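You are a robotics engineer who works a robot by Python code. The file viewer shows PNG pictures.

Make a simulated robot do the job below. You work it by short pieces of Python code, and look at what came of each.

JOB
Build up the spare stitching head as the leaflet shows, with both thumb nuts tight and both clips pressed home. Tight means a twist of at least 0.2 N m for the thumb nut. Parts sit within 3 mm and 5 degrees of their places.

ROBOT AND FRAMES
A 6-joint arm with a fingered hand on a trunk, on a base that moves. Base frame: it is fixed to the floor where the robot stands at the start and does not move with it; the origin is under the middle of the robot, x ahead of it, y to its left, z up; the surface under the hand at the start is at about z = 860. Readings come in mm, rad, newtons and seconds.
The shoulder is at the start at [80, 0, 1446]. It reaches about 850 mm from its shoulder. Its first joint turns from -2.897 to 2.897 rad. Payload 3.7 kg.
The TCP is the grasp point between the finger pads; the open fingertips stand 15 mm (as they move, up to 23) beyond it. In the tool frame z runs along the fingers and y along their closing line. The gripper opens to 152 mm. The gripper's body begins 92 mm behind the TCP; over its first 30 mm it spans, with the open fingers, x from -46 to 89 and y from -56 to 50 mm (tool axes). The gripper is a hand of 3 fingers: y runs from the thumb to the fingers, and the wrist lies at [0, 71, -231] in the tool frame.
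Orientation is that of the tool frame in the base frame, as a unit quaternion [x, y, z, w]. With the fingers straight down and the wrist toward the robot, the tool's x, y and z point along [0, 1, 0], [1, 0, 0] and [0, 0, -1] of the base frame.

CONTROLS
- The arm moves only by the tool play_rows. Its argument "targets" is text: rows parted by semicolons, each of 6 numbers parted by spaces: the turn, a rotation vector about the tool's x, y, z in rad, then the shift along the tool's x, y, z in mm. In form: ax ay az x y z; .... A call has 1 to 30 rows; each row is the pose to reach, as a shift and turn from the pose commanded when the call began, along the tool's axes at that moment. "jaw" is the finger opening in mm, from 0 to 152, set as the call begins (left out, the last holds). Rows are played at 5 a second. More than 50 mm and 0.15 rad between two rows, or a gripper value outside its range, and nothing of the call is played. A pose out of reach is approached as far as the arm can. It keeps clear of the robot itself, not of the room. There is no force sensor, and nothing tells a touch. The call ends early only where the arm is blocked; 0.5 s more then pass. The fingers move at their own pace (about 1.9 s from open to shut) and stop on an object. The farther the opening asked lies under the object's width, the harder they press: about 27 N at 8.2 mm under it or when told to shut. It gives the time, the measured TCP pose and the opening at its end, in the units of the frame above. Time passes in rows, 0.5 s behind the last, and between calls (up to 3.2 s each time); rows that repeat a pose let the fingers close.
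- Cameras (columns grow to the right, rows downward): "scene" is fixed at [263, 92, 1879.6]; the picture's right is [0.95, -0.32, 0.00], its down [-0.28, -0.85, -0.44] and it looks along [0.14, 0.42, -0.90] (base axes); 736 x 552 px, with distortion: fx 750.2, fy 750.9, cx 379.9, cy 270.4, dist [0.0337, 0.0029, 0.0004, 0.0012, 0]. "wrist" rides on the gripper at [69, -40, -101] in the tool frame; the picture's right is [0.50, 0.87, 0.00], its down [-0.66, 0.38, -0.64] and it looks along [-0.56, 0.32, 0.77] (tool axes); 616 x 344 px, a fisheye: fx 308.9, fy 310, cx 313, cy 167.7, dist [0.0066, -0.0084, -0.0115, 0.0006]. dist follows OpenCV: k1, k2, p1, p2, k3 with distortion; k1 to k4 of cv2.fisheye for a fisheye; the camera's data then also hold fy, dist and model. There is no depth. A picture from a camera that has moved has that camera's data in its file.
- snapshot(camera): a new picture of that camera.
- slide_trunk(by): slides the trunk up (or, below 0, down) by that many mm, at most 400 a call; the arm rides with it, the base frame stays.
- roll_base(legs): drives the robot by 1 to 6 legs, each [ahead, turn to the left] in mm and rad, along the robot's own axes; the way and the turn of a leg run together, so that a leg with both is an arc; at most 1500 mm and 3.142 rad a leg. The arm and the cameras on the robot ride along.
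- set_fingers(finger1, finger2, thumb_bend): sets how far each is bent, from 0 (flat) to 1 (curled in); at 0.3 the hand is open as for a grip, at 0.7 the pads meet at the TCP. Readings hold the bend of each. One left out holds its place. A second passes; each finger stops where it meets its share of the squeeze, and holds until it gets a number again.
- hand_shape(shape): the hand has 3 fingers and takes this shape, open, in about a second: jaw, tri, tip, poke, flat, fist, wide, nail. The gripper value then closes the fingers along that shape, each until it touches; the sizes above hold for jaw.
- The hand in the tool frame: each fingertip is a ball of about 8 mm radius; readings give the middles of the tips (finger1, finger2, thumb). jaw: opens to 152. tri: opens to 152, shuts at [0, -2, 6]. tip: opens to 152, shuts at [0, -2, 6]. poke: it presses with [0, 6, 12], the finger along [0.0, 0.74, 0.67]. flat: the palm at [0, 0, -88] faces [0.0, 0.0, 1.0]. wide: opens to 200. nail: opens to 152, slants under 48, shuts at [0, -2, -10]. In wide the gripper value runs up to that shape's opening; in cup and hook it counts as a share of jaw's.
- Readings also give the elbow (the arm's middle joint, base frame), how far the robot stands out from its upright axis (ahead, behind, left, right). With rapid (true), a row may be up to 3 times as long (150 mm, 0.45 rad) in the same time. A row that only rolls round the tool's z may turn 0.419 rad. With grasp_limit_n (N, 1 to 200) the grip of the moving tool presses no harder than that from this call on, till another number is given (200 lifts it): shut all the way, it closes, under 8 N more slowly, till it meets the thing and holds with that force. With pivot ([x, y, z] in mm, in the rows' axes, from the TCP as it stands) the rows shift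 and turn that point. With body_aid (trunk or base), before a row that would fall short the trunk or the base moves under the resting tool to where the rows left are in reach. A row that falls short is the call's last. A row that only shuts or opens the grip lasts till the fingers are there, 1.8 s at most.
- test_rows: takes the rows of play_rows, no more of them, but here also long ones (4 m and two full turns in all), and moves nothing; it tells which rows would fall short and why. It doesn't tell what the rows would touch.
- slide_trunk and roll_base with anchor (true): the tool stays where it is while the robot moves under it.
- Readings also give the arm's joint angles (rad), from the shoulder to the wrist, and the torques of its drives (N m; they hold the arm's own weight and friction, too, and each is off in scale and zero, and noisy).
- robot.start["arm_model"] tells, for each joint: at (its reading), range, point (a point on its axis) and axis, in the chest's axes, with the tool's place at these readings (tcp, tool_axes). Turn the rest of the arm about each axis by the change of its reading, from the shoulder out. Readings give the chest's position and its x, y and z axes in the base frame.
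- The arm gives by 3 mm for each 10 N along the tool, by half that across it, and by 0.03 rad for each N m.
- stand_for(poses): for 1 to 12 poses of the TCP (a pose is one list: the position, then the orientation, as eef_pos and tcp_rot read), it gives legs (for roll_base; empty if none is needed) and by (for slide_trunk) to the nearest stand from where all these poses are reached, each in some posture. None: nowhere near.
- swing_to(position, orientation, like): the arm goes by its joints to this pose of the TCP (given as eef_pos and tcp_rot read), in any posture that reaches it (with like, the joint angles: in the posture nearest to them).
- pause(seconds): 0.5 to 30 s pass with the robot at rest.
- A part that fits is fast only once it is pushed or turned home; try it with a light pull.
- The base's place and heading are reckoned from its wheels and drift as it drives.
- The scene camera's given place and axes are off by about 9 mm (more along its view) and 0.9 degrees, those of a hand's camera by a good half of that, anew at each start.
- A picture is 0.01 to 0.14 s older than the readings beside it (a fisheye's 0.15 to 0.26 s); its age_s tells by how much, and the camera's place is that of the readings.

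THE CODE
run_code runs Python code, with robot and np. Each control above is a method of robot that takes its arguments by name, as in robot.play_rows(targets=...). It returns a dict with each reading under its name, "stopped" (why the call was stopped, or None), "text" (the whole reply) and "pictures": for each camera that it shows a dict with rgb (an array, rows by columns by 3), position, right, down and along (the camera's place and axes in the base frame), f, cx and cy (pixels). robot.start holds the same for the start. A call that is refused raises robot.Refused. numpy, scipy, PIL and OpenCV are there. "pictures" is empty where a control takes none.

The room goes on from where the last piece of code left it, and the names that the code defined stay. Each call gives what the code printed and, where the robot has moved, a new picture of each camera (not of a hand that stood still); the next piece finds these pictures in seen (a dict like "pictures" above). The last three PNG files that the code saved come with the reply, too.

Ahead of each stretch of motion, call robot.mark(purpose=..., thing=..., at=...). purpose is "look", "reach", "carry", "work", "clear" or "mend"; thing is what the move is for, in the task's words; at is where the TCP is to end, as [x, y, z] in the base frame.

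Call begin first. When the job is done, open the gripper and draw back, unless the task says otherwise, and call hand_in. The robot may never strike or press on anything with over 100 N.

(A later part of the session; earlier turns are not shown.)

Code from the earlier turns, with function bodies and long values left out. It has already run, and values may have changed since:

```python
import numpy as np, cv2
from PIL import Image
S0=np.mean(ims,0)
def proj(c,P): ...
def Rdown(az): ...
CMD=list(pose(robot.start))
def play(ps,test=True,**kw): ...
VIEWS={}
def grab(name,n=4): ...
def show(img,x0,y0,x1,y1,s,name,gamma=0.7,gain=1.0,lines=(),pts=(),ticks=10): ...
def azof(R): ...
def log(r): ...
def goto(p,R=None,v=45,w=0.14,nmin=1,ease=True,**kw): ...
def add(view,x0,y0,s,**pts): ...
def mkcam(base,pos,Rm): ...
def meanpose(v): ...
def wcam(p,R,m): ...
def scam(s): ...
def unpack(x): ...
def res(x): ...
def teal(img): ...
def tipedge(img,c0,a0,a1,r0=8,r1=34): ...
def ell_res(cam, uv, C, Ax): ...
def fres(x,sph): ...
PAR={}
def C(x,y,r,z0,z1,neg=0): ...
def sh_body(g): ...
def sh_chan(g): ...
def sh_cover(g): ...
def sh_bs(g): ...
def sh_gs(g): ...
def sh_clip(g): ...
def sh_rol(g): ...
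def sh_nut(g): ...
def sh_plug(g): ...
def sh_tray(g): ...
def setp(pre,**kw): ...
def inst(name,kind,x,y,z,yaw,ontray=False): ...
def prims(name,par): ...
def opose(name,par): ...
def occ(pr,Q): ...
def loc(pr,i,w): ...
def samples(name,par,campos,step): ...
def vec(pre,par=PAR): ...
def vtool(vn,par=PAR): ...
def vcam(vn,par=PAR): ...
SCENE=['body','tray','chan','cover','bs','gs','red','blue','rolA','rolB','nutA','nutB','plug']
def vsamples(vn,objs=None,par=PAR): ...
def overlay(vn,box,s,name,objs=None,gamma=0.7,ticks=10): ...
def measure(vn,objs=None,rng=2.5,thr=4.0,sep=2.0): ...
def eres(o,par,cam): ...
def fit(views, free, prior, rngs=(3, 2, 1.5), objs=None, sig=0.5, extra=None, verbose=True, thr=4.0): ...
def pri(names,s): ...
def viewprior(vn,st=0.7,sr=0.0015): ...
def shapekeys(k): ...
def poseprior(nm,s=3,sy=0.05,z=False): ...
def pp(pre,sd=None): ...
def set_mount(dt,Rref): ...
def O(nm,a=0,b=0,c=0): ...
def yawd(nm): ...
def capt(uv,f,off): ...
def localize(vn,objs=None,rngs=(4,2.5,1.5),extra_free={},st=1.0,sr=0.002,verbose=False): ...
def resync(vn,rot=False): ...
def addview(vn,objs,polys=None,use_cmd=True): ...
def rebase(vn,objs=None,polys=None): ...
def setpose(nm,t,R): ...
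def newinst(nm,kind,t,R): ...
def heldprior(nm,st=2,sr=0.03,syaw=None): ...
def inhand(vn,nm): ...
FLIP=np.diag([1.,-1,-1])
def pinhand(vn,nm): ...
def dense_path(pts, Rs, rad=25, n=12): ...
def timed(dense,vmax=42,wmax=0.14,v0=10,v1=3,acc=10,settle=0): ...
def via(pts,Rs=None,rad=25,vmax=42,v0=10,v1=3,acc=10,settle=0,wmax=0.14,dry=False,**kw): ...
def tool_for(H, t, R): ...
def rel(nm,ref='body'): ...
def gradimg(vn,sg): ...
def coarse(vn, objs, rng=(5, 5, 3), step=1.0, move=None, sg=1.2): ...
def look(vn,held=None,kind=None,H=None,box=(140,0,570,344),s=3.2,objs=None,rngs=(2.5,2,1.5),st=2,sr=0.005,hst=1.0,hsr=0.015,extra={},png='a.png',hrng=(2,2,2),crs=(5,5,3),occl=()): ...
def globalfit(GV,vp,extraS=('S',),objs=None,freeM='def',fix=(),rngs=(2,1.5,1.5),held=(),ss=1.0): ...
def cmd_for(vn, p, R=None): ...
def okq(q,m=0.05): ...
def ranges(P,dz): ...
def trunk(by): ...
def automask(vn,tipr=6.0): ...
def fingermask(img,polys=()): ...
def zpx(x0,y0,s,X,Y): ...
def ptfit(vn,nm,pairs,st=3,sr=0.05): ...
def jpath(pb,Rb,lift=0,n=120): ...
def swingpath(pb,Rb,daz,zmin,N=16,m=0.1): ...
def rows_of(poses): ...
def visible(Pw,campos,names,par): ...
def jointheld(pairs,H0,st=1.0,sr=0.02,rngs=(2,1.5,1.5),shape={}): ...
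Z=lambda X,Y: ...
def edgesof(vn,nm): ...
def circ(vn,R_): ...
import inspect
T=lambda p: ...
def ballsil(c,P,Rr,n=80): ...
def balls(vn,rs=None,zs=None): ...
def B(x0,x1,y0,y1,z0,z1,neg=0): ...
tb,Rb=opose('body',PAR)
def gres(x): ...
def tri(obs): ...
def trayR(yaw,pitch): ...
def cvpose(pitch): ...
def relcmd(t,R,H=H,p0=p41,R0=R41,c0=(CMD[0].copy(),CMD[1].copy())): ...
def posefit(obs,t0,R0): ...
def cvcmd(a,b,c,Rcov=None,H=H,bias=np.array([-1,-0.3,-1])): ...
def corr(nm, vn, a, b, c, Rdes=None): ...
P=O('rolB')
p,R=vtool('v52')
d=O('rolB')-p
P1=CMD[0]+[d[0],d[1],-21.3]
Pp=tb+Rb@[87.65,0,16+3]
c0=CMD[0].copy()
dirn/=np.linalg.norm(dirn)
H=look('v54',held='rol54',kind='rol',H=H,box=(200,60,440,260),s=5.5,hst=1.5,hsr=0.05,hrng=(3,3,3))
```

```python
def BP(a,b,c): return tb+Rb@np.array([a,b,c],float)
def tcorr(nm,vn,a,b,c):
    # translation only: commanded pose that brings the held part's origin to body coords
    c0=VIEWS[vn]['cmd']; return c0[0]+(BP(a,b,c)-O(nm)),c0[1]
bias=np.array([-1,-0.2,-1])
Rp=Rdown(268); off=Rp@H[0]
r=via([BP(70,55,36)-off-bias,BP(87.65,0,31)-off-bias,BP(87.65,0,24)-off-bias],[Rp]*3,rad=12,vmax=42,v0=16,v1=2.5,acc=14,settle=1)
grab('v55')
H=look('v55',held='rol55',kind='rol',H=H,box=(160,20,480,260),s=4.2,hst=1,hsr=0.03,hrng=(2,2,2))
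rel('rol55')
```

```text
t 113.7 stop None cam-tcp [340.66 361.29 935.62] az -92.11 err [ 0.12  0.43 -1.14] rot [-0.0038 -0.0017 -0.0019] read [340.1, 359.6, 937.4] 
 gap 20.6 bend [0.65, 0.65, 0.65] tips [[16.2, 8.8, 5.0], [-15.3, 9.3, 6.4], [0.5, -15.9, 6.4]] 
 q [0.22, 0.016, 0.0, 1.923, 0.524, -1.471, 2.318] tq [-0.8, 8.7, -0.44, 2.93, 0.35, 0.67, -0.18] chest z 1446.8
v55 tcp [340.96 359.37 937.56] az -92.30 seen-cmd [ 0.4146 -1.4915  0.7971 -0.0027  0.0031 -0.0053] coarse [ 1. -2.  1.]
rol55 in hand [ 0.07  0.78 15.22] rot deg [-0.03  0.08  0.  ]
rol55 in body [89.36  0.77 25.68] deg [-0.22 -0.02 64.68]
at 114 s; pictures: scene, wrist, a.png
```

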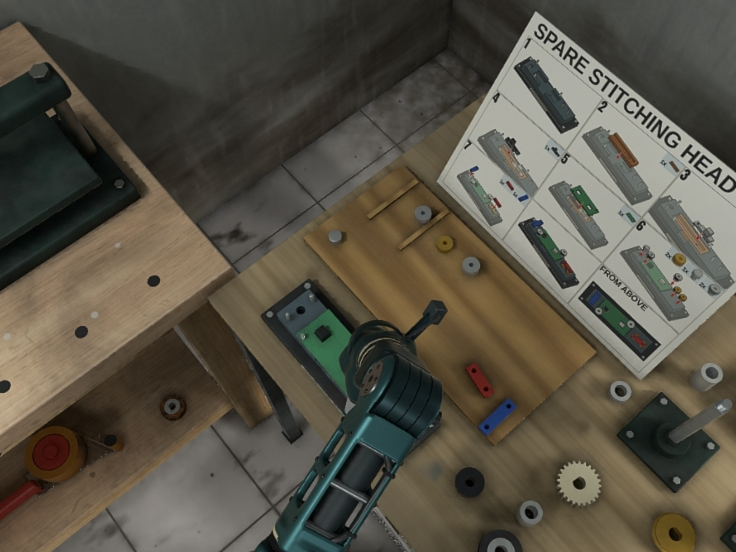

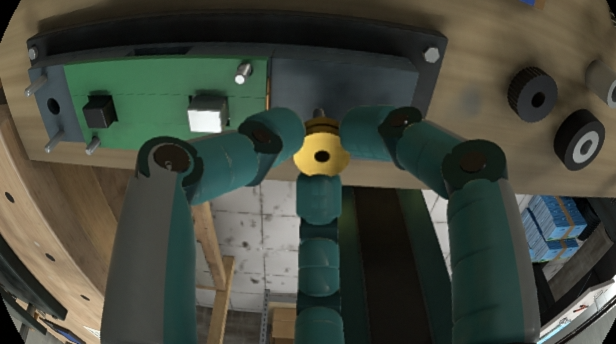

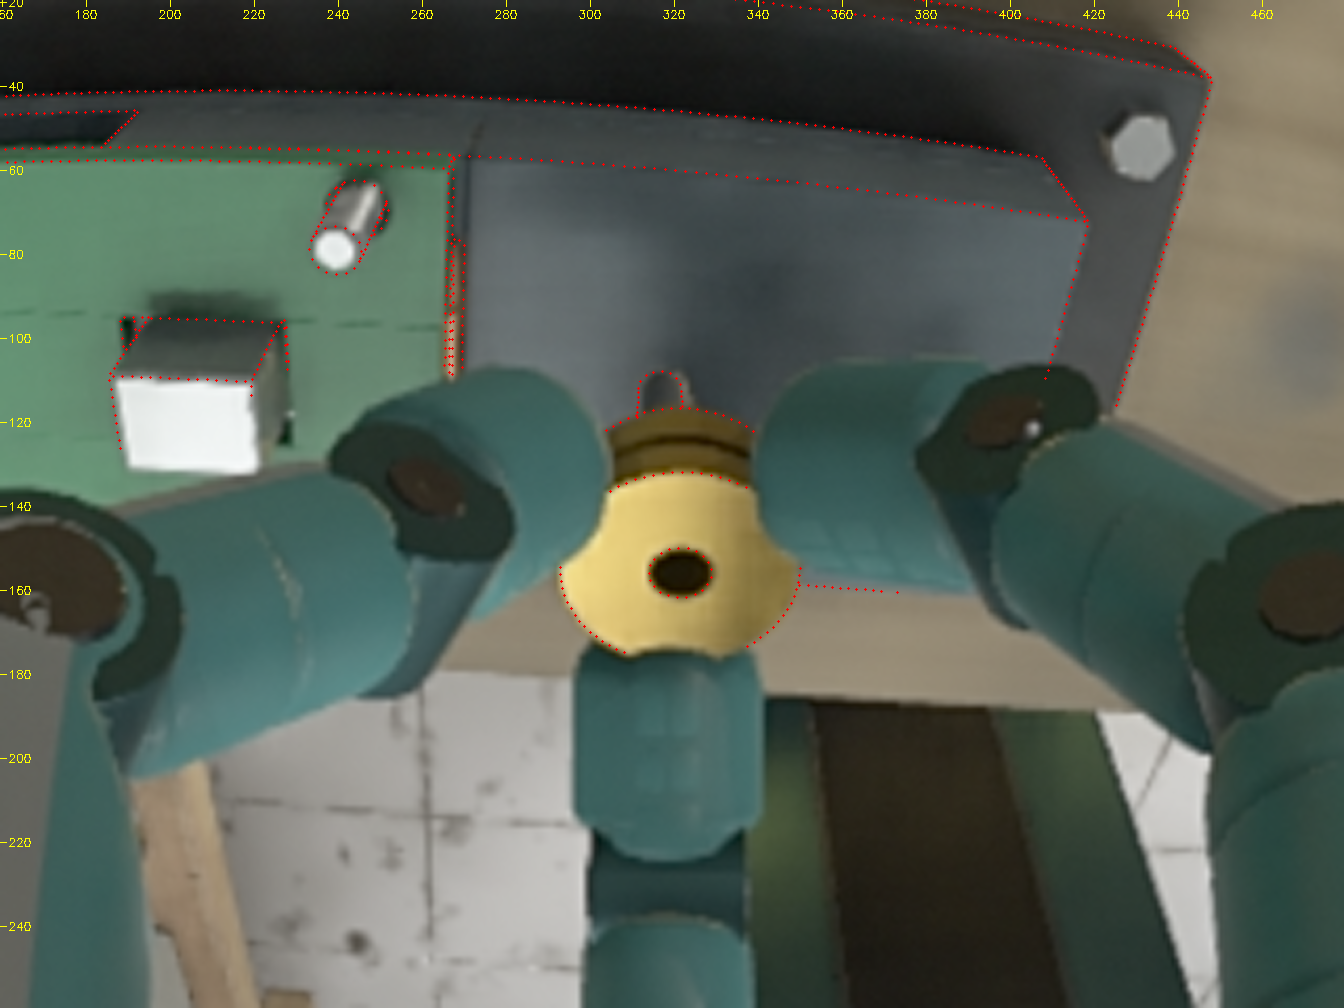

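```python
def pinlines(vn,a,b,r_,z0,z1):
    c=vcam(vn); th=np.linspace(0,2*np.pi,50)
    return [proj(c,np.array([BP(a+r_*np.cos(t),b+r_*np.sin(t),z_) for t in th])) for z_ in (z0,z1)]
a1=show(VIEWS['v55']['wrist']['img'],300,95,340,125,16,None,lines=pinlines('v55',87.65,0,2.7,0,20.3)[:1],gamma=0.6)
a2=show(VIEWS['v55']['wrist']['img'],300,95,340,125,16,None,gamma=0.6)
a3=show(VIEWS['v51']['wrist']['img'],440,135,520,185,16,None,lines=pinlines('v51',87.65,0,2.7,0,20.3)+pinlines('v51',118,0,2.7,0,20.3),gamma=0.6)
Image.fromarray(np.vstack([np.hstack([a1,a2]),a3])).save('a.png')
im=VIEWS['v55']['wrist']['img'].mean(2); print(im[112:116,306:330].mean(0).round(0))
print(pinlines('v55',87.65,0,2.7,0,20.3)[0][:,0].min(),pinlines('v55',87.65,0,2.7,0,20.3)[0][:,0].max())
```

```text
[66. 65. 62. 61. 60. 60. 53. 32. 26. 25. 27. 29. 33. 36. 40. 47. 64. 66. 44. 33. 30. 30. 31. 32.]
311.4513410625028 321.80512254578406
at 114 s; pictures: a.png
```

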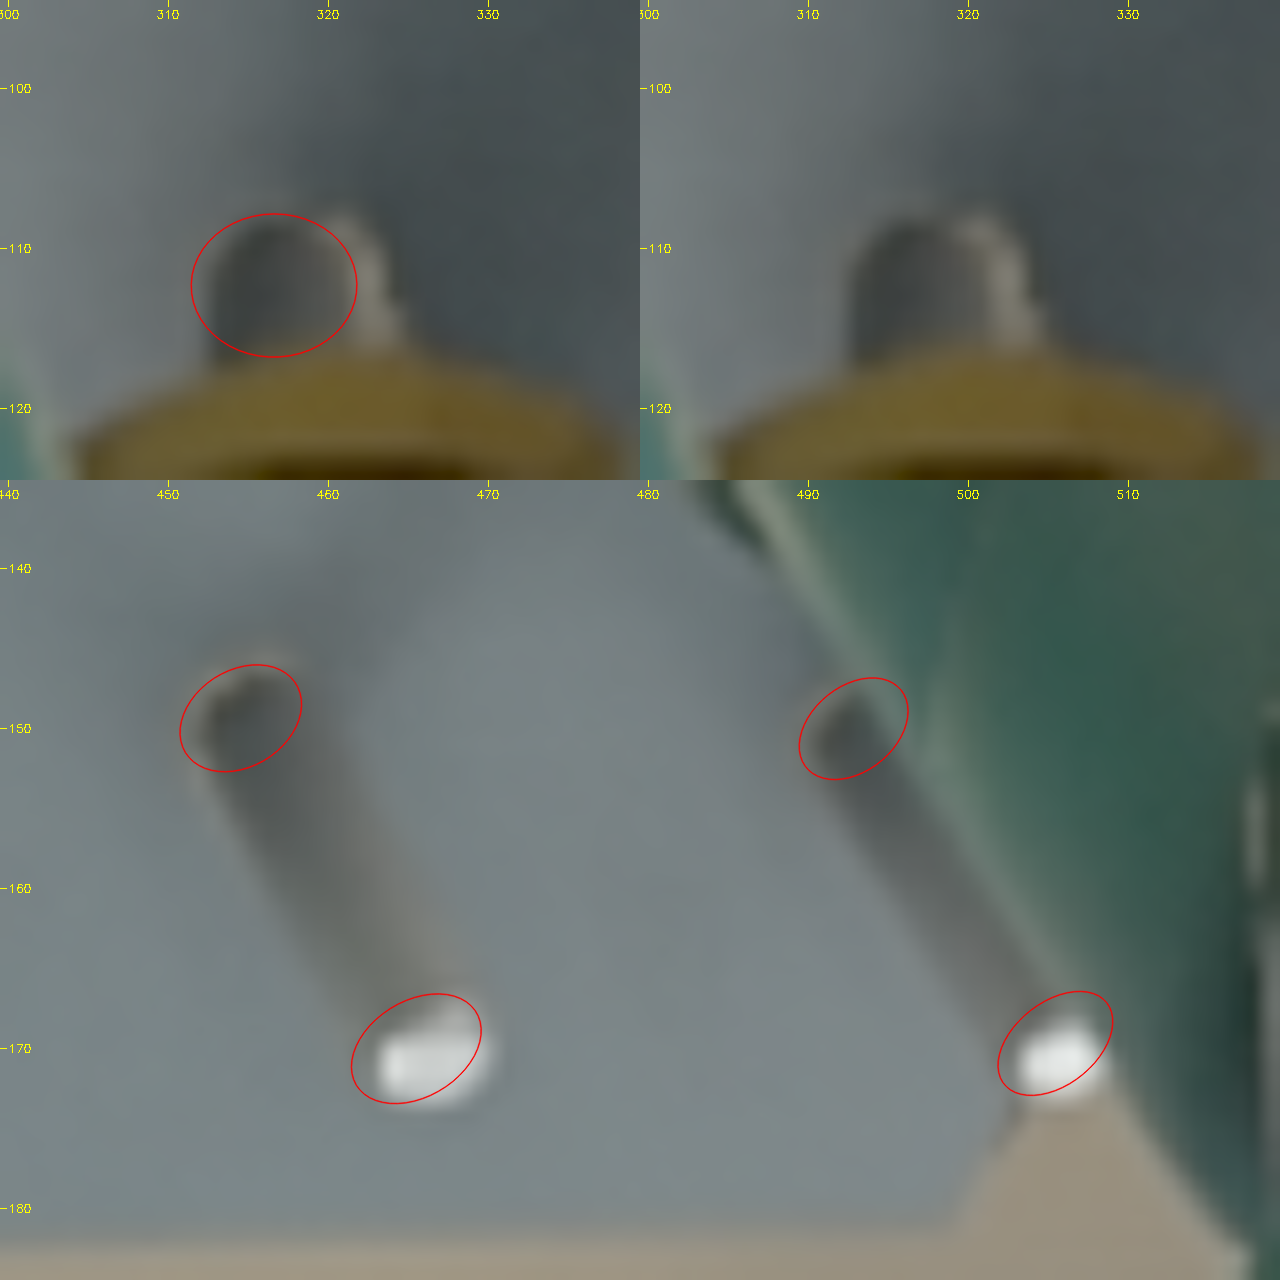

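```python
q=tcorr('rol55','v55',88.3,-0.1,22.6)
r=play([q,q])
grab('v56')
H=look('v56',held='rol56',kind='rol',H=H,box=(160,20,480,260),s=4.2,hst=1,hsr=0.03,hrng=(2,2,2),png=None)
rel('rol56')
a1=show(VIEWS['v56']['wrist']['img'],295,95,345,135,16,'a.png',lines=pinlines('v56',88.3,-0.1,2.9,0,20.3)[:1],gamma=0.6)
im=VIEWS['v56']['wrist']['img'].mean(2); print(im[113:116,306:330].mean(0).round(0))
print(pinlines('v56',88.3,-0.1,2.9,0,20.3)[0][:,0].min(),pinlines('v56',88.3,-0.1,2.9,0,20.3)[0][:,0].max())
```

```text
t 114.2 stop None cam-tcp [340.37 362.41 933.02] az -92.12 err [ 1.05  0.92 -0.67] rot [-0.0048 -0.0009 -0.0021] read [341.1, 362.4, 933.7] 
 gap 20.6 bend [0.65, 0.65, 0.65] tips [[16.2, 8.8, 5.0], [-15.3, 9.3, 6.4], [0.5, -15.9, 6.4]] 
 q [0.215, 0.016, 0.0, 1.911, 0.522, -1.459, 2.316] tq [-0.48, 8.09, -0.4, 3.2, 0.34, 0.72, -0.15] chest z 1446.8
v56 tcp [340.2  359.98 934.2 ] az -92.30 seen-cmd [ 0.8735 -1.5089  0.5173 -0.0042  0.0046 -0.0053] coarse [ 1. -2.  0.]
rol56 in hand [ 0.    0.81 15.32] rot deg [-0.04  0.06  0.  ]
rol56 in body [88.51  0.21 22.22] deg [-0.37  0.01 64.68]
[67. 65. 63. 59. 57. 55. 54. 54. 38. 27. 23. 25. 27. 30. 34. 38. 44. 48. 50. 42. 34. 29. 30. 31.]
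313.9846871072787 325.3098982166448
at 114 s; pictures: scene, wrist, a.png
```

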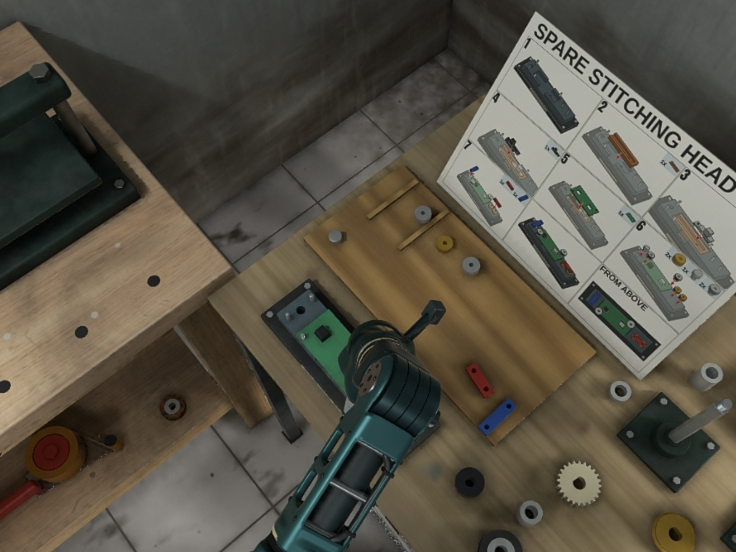

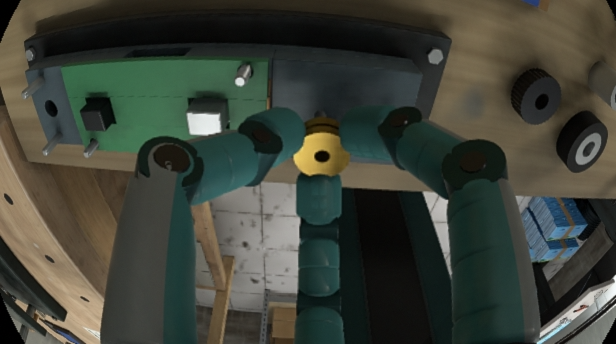

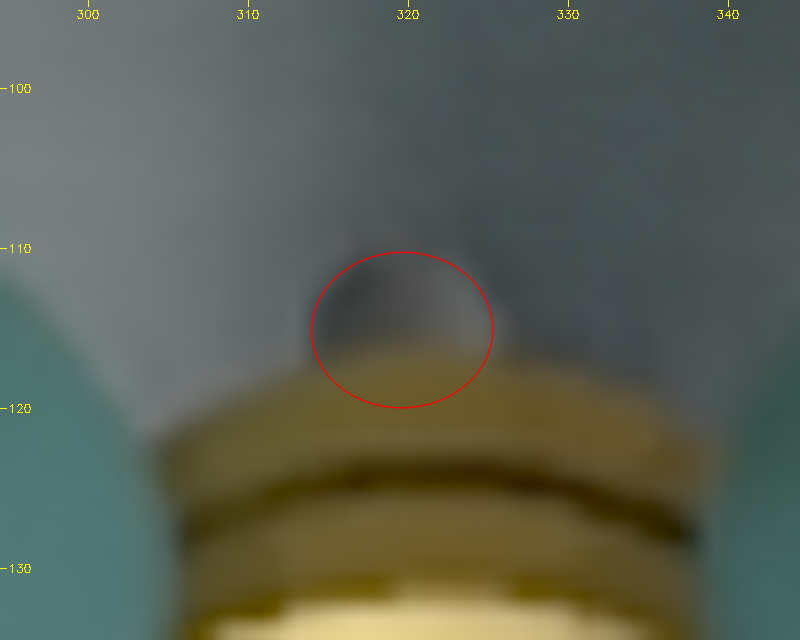

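```python
r=play([tcorr('rol56','v56',*x) for x in ((88.3,0.1,21),(88.3,-0.2,19.3),(88.3,-0.2,16))])
grab('v57')
H=look('v57',held='rol57',kind='rol',H=H,box=(200,60,440,260),s=5,hst=2,hsr=0.06,hrng=(3,3,3))
rel('rol57')
```

```text
t 115.2 stop None cam-tcp [339.92 363.53 928.04] az -92.25 err [1.06 2.01 0.58] rot [-0.0052 -0.0022 -0.0044] read [339.5, 361.0, 927.4] 
 gap 20.5 bend [0.65, 0.65, 0.65] tips [[16.2, 8.8, 5.0], [-15.3, 9.3, 6.4], [0.5, -15.9, 6.4]] 
 q [0.213, 0.009, 0.0, 1.895, 0.522, -1.438, 2.307] tq [-1.46, 6.91, -0.34, 2.56, 0.69, 0.44, 0.04] chest z 1446.9
v57 tcp [339.04 360.41 927.77] az -92.33 seen-cmd [ 0.1739 -1.1163  0.3026 -0.0044  0.0029 -0.0057] coarse [ 0. -1.  0.]
rol57 in hand [ 0.41  0.85 15.04] rot deg [-0.41  0.71  0.  ]
rol57 in body [87.89 -0.31 16.07] deg [-0.28 -0.87 64.65]
at 115 s; pictures: scene, wrist, a.png
```

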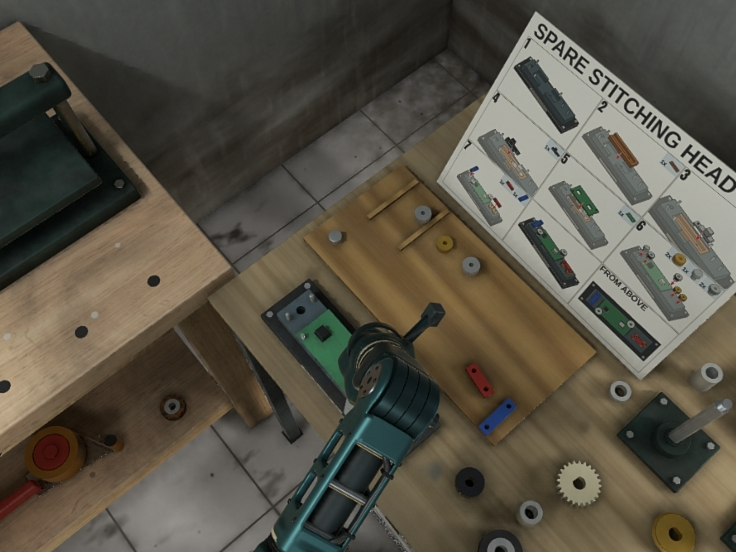

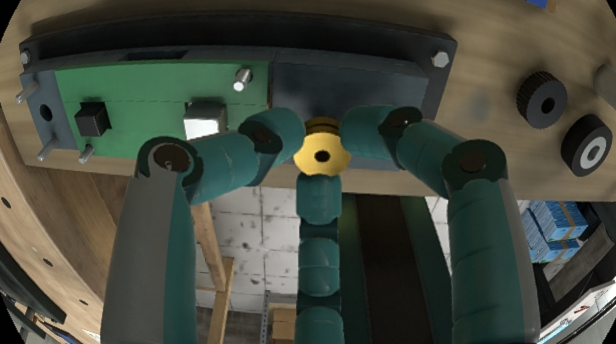

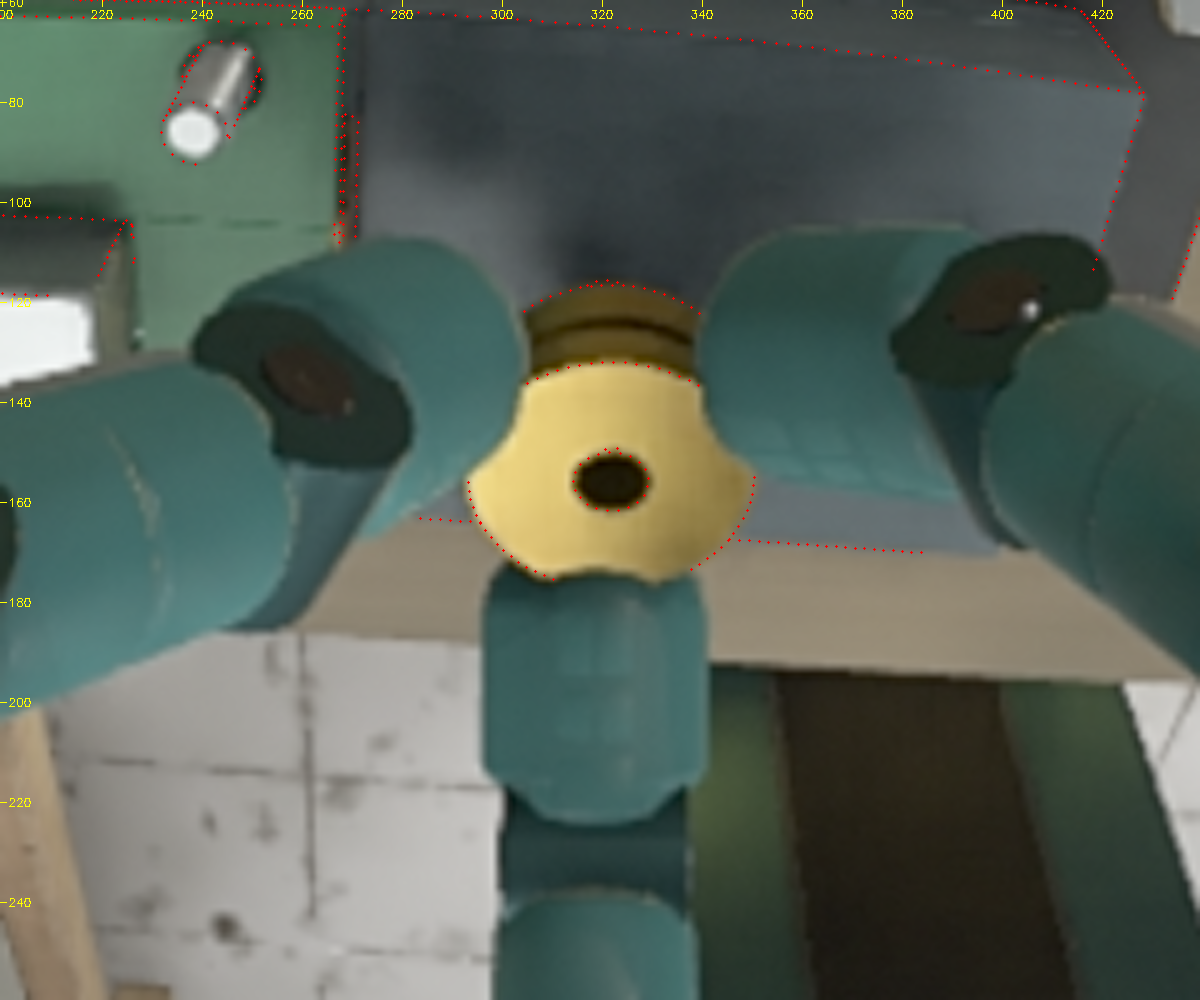

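```python
r=play([tcorr('rol57','v57',*x) for x in ((88.2,0,12),(88.2,0,8),(88.2,0,5.3))])
c0=CMD[0].copy()
robot.mark(purpose='clear',thing='roller',at=list((c0+[0,0,32]).round(0)))
r=play([(c0,CMD[1]),(c0+[0,0,6],CMD[1]),(c0+[0,0,20],CMD[1]),(c0+[0,0,32]+4*Rb[:,1],CMD[1])],jaw=34)
grab('v58')
newinst('rolS1','rol',BP(88.2,0,0),Rb)
look('v58',png=None,occl=['rolS1'])
pr=poseprior('rolS1',2,z=True); sd=fit(['v58'],list(pr),pr,rngs=(3,2.5,2,1.5),objs=['rolS1'],verbose=False)
rel('rolS1'); overlay('v58',(160,20,480,260),4.2,'a.png',ticks=20)
a1=show(VIEWS['v54']['wrist']['img'],105,80,175,150,9,None,gamma=0.6); a2=show(VIEWS['v52']['wrist']['img'],115,90,185,160,9,None,gamma=0.6)
Image.fromarray(np.hstack([a1,a2])).save('b.png')
a1=show(VIEWS['v58']['scene']['img'],315,215,355,255,14,None); a2=show(S0['img'] if isinstance(S0,dict) else S0,620,225,710,315,560/90,None)
Image.fromarray(np.hstack([a1[:559],a2[:559]])).save('c.png')
```

```text
t 116.0 stop None cam-tcp [340.84 362.45 917.33] az -92.18 err [1.57 1.09 0.63] rot [-0.0061 -0.0029 -0.0031] read [340.7, 361.8, 917.0] 
 gap 20.5 bend [0.65, 0.65, 0.65] tips [[16.2, 8.8, 5.0], [-15.3, 9.3, 6.4], [0.5, -15.9, 6.4]] 
 q [0.215, 0.003, 0.0, 1.859, 0.525, -1.403, 2.286] tq [-1.7, 7.2, -0.36, 3.22, 0.66, 0.46, 0.07] chest z 1446.9
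t 118.0 stop None cam-tcp [342.83 363.61 949.37] az -92.19 err [-0.13  0.69  0.68] rot [-0.0047 -0.0028 -0.0034] read [344.2, 361.9, 949.1] 
 gap 33.5 bend [0.61, 0.61, 0.61] tips [[22.1, 12.9, 6.5], [-22.0, 11.4, 6.3], [0.3, -25.8, 6.5]] 
 q [0.222, 0.033, 0.0, 1.95, 0.522, -1.51, 2.34] tq [-0.43, 9.2, -0.42, 2.88, 0.33, 0.58, -0.14] chest z 1446.9
v58 tcp [343.1  361.27 946.78] az -92.33 seen-cmd [ 0.1476 -1.6516 -1.9236 -0.0016  0.0021 -0.0057] coarse [ 0. -1. -2.]
rolS1 in body [87.83 -0.09  0.18] deg [0. 0. 0.]
at 118 s; pictures: scene, wrist, a.png, b.png, c.png
```

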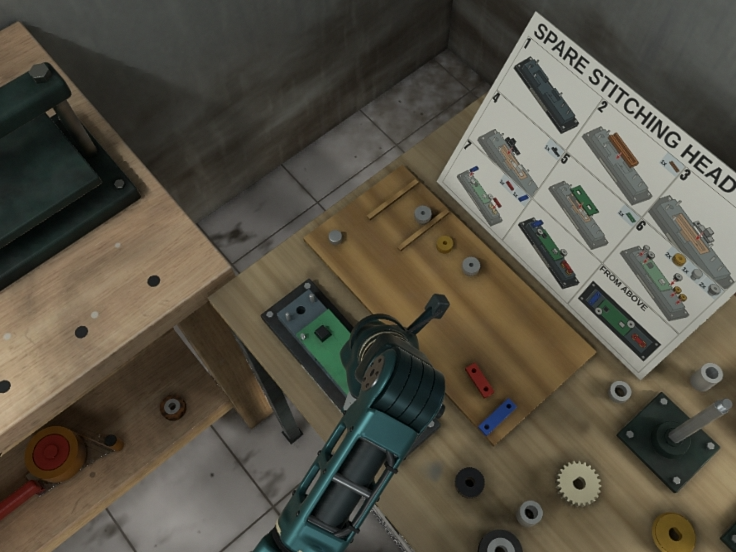

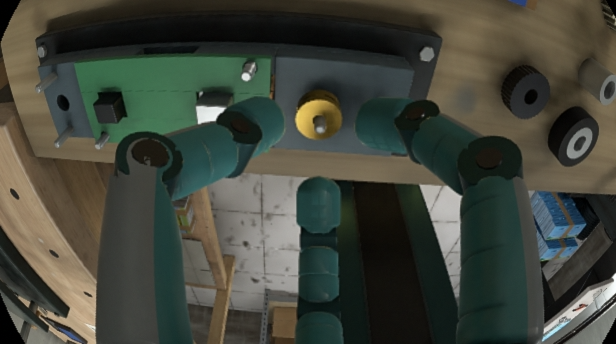

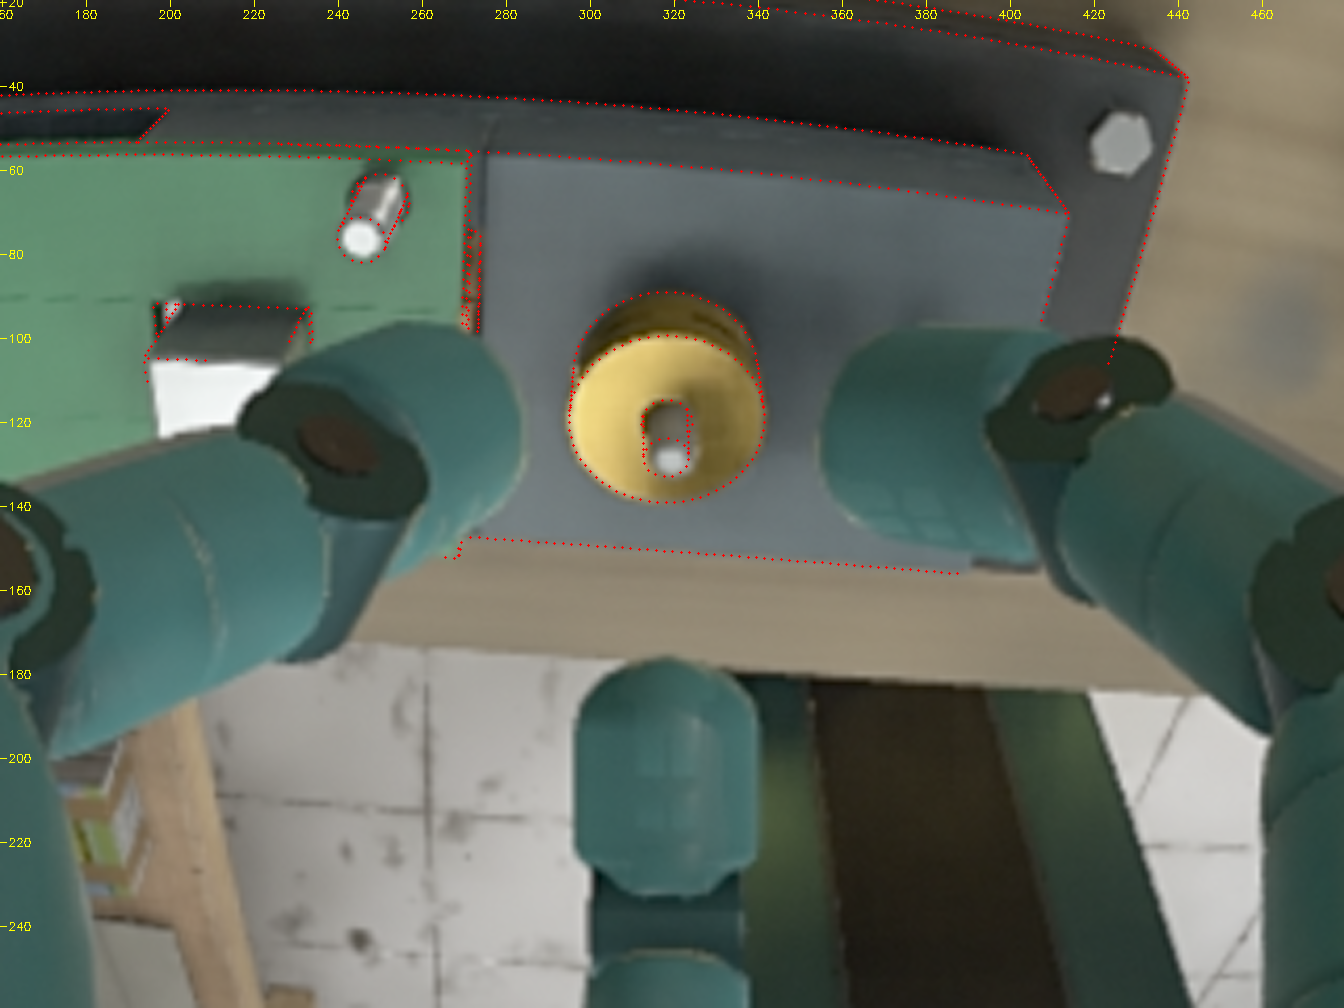

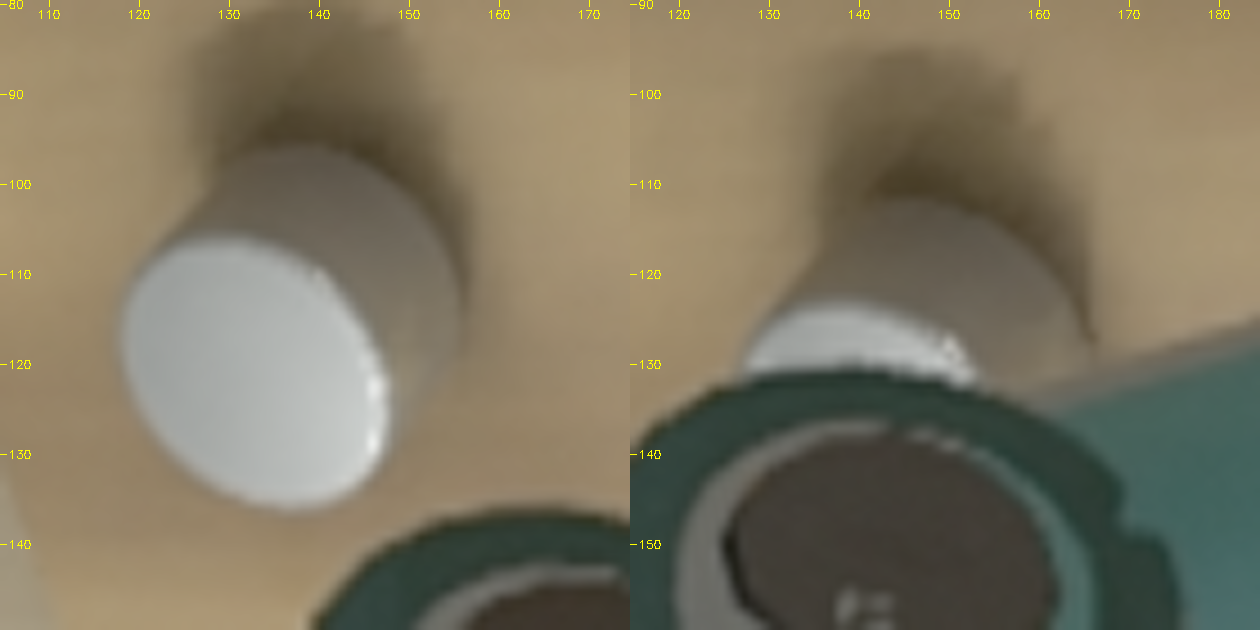

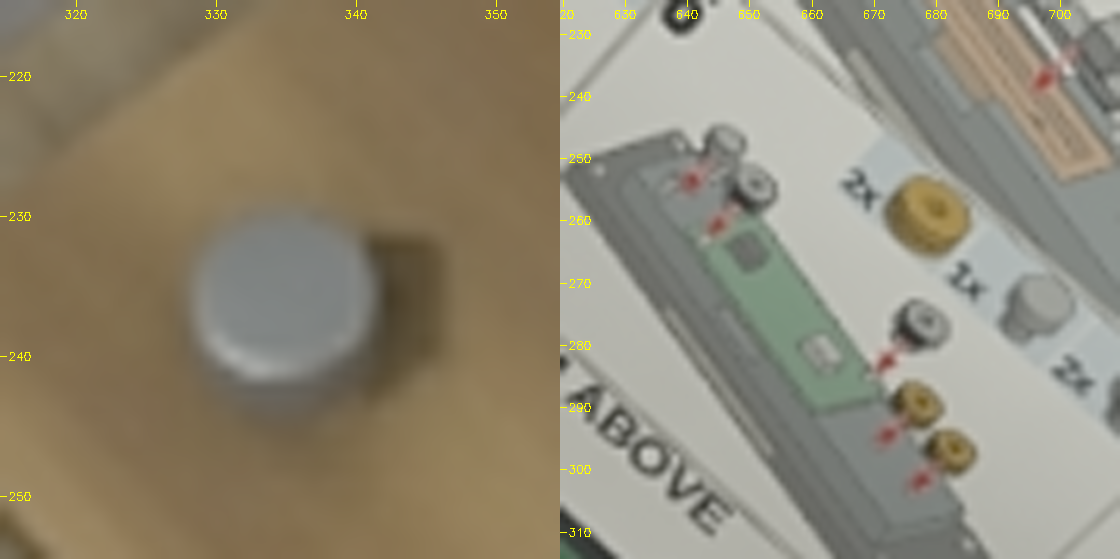

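```python
SCENE.append('rolS1')
azp=258; et=np.array([np.cos(np.radians(azp+180)),np.sin(np.radians(azp+180)),0])
P=O('plug')-11.5*et
robot.mark(purpose='reach',thing='plug',at=[P[0].round(),P[1].round(),884])
ps=via([[P[0]+5,P[1]-60,948],[P[0]+0.7,P[1]+0.2,906]],[262,azp],rad=35,vmax=48,v0=18,v1=4,acc=16,dry=True)
print(robot.test_rows(targets=rows_of(ps))['text'])
r=play(ps,jaw=42)
r=log(robot.set_fingers(finger1=0.686,finger2=0.686))
grab('v59')
look('v59',box=(160,20,480,260),s=4.2,extra={**poseprior('plug',1),**pri(['plug.r','plug.h'],1)})
print(O('plug').round(2),{k:round(v,2) for k,v in PAR.items() if k.startswith('plug.')})
print(inhand('v59','plug')[0].round(2))
p,R=vtool('v59')
for b in balls('v59'): print((R.T@(b-O('plug'))).round(1), np.hypot(*(b-O('plug'))[:2]).round(1))
show(VIEWS['v59']['wrist']['img'],230,60,410,260,6,'b.png',lines=[ballsil(vcam('v59'),b,10.3) for b in balls('v59')])
```

```text
every row is in reach
fingertips at the last pose, as now bent (base frame): [[368.0, 598.0, 900.0], [326.0, 609.0, 900.0], [355.0, 641.0, 900.0]]
t 120.2 stop None cam-tcp [349.2  617.56 904.94] az -101.83 err [-0.26  1.87 -1.06] rot [-0.0038  0.0019  0.003 ] read [349.3, 615.8, 906.0] 
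 gap 40.9 bend [0.59, 0.59, 0.59] tips [[26.0, 13.7, 5.7], [-24.7, 14.9, 6.2], [0.0, -30.7, 6.2]] 
 q [-0.213, 0.665, 0.0, 0.796, 0.258, -0.805, 2.731] tq [-0.29, 18.22, -0.43, 3.09, 0.22, 0.84, -0.24] chest z 1446.9
t 121.4 stop None cam-tcp [349.24 617.35 904.99] az -101.80 err [-0.22  1.66 -1.01] rot [-0.0026  0.0016  0.0034] read [349.4, 615.6, 906.0] 
 gap 26.2 bend [0.65, 0.64, 0.59] tips [[15.2, 8.6, 8.3], [-15.1, 8.4, 7.9], [-0.2, -28.4, 5.1]] 
 q [-0.213, 0.663, 0.0, 0.801, 0.26, -0.806, 2.731] tq [-0.19, 18.05, -0.32, 3.12, 0.15, 0.76, -0.16] chest z 1446.9
v59 tcp [349.2  616.51 905.19] az -102.02 seen-cmd [-0.2544  0.8185 -0.8091  0.0005  0.001  -0.0003] coarse [ 0.  0. -1.]
[351.92 626.9  868.5 ] {'plug.r': np.float64(9.4), 'plug.h': np.float64(13.89), 'plug.s': np.float64(1.13), 'plug.sr': np.float64(5.11)}
[  0.53 -10.72  36.7 ]
[ 16.6  20.6 -28.7] 26.5
[-17.5  20.5 -29.1] 26.9
[ -0.5 -20.  -31.9] 20.0
at 121 s; pictures: scene, wrist, a.png, b.png
```

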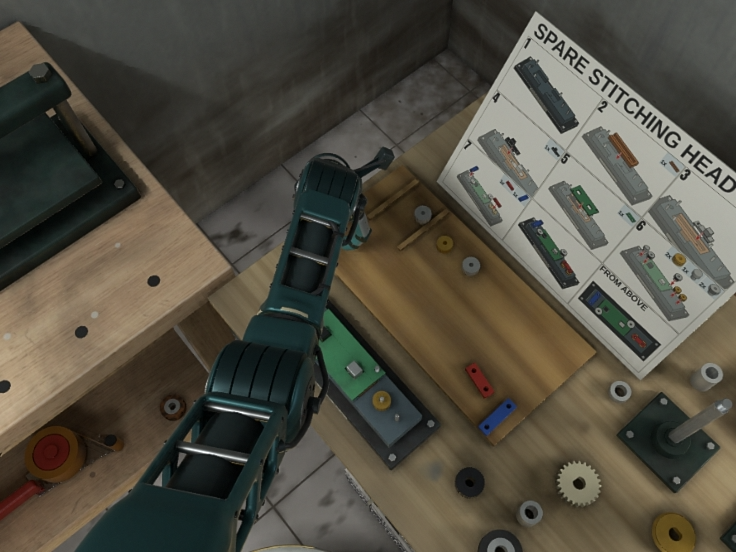

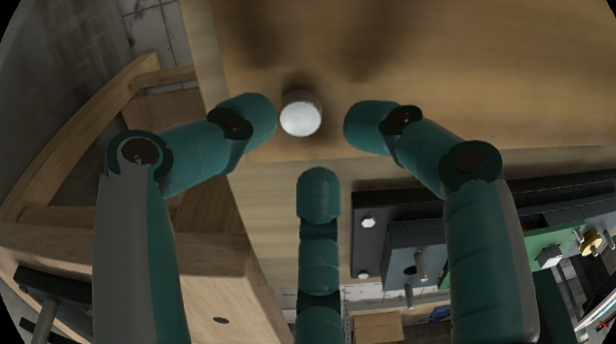

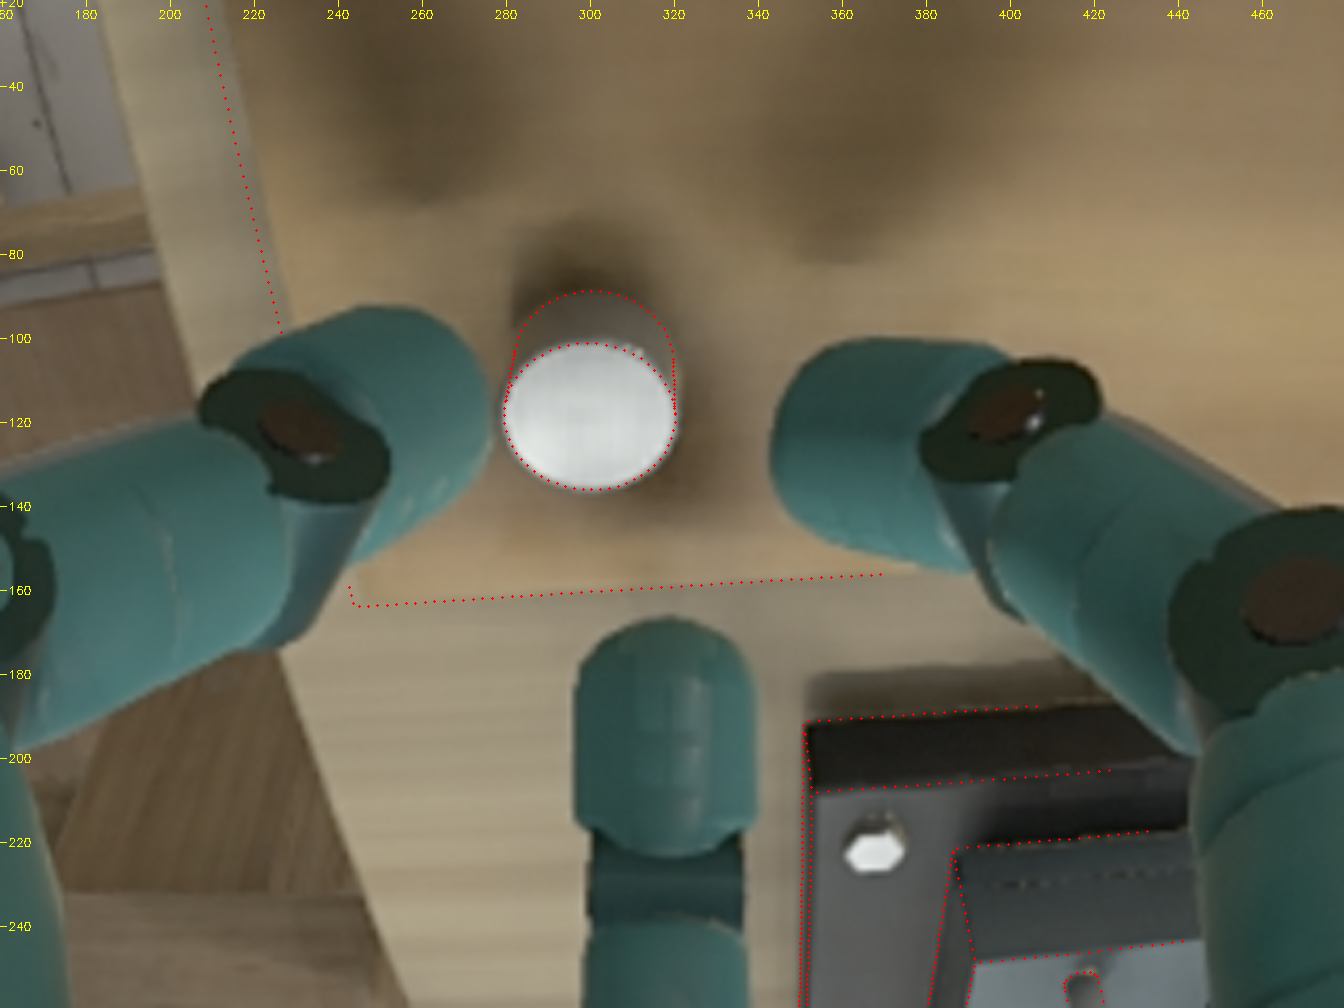

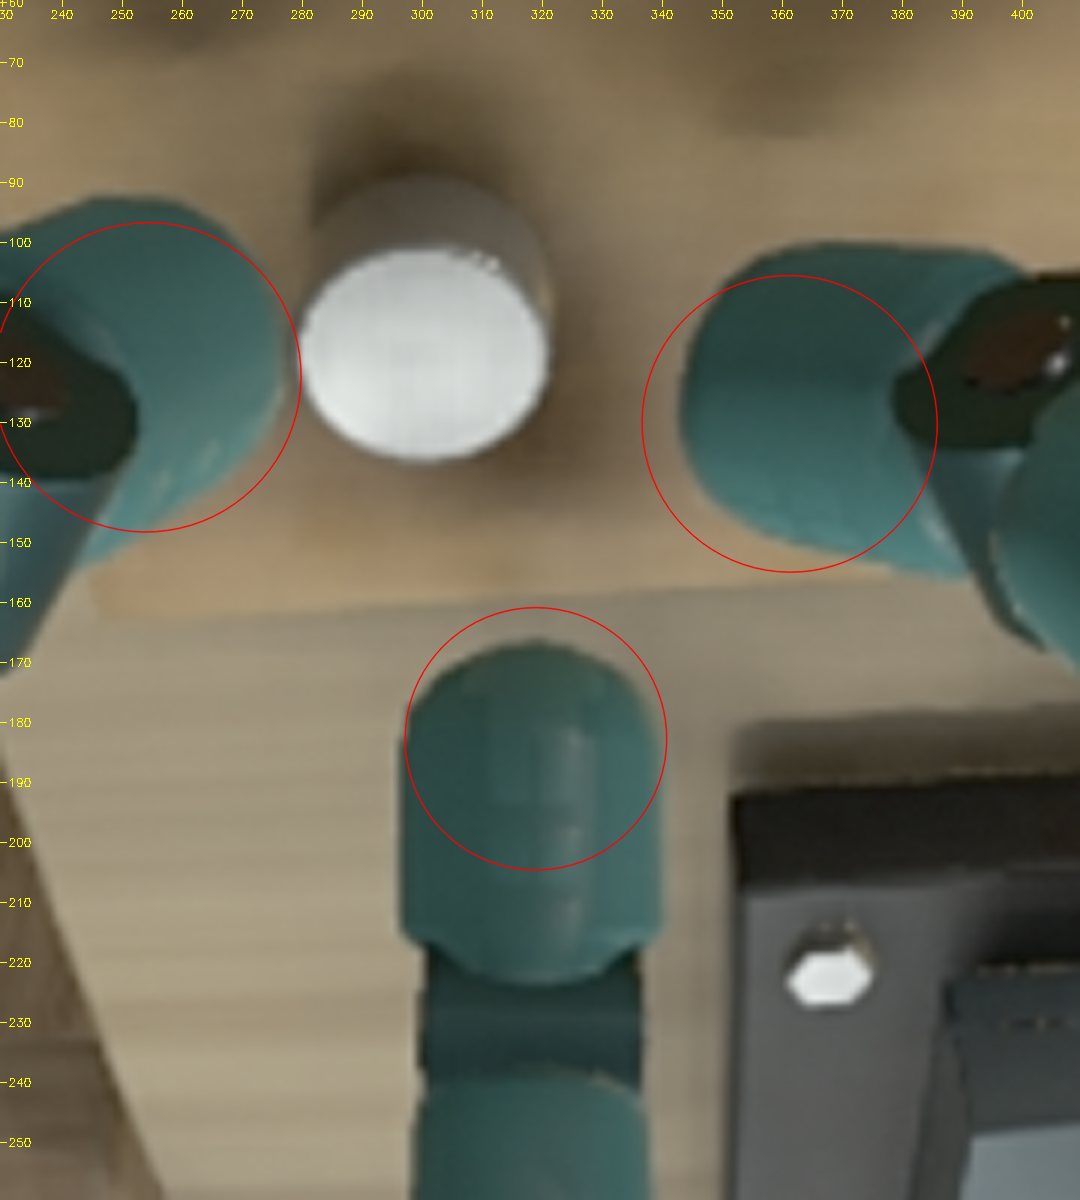

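```python
p,R=vtool('v59')
P1=CMD[0]+0.5*R[:,0]+[0,0,-20.5]
r=via([P1],vmax=6,v0=4,v1=2,acc=2,settle=0)
grab('v60')
look('v60',png=None,extra={**poseprior('plug',1)})
print(O('plug').round(2)); print(inhand('v60','plug')[0].round(2))
p,R=vtool('v60')
for b in balls('v60'): print((R.T@(b-O('plug'))).round(1), np.hypot(*(b-O('plug'))[:2]).round(1))
show(VIEWS['v60']['wrist']['img'],230,60,410,260,6,'b.png',lines=[ballsil(vcam('v60'),b,10.3) for b in balls('v60')])
```

```text
t 123.1 stop None cam-tcp [350.43 617.42 885.03] az -101.90 err [ 0.48  1.83 -0.47] rot [-0.0023  0.0023  0.0017] read [350.2, 614.4, 887.0] 
 gap 22.5 bend [0.68, 0.68, 0.59] tips [[11.3, 5.8, 6.5], [-10.8, 5.6, 6.5], [-0.2, -28.4, 5.1]] 
 q [-0.211, 0.705, 0.0, 0.637, 0.298, -0.689, 2.681] tq [-0.24, 17.45, -0.35, 2.23, 0.12, 0.73, -0.28] chest z 1447.7
v60 tcp [349.7  616.47 884.78] az -102.03 seen-cmd [-0.2402  0.8782 -0.7223 -0.0001 -0.0008 -0.0005] coarse [ 0.  0. -1.]
[351.86 626.78 868.5 ]
[ -0.06 -10.53  16.28]
[ 13.   18.  -10.1] 22.3
[-12.5  17.8 -10.1] 21.7
[  0.1 -20.2 -11.5] 20.2
at 123 s; pictures: scene, wrist, b.png
```

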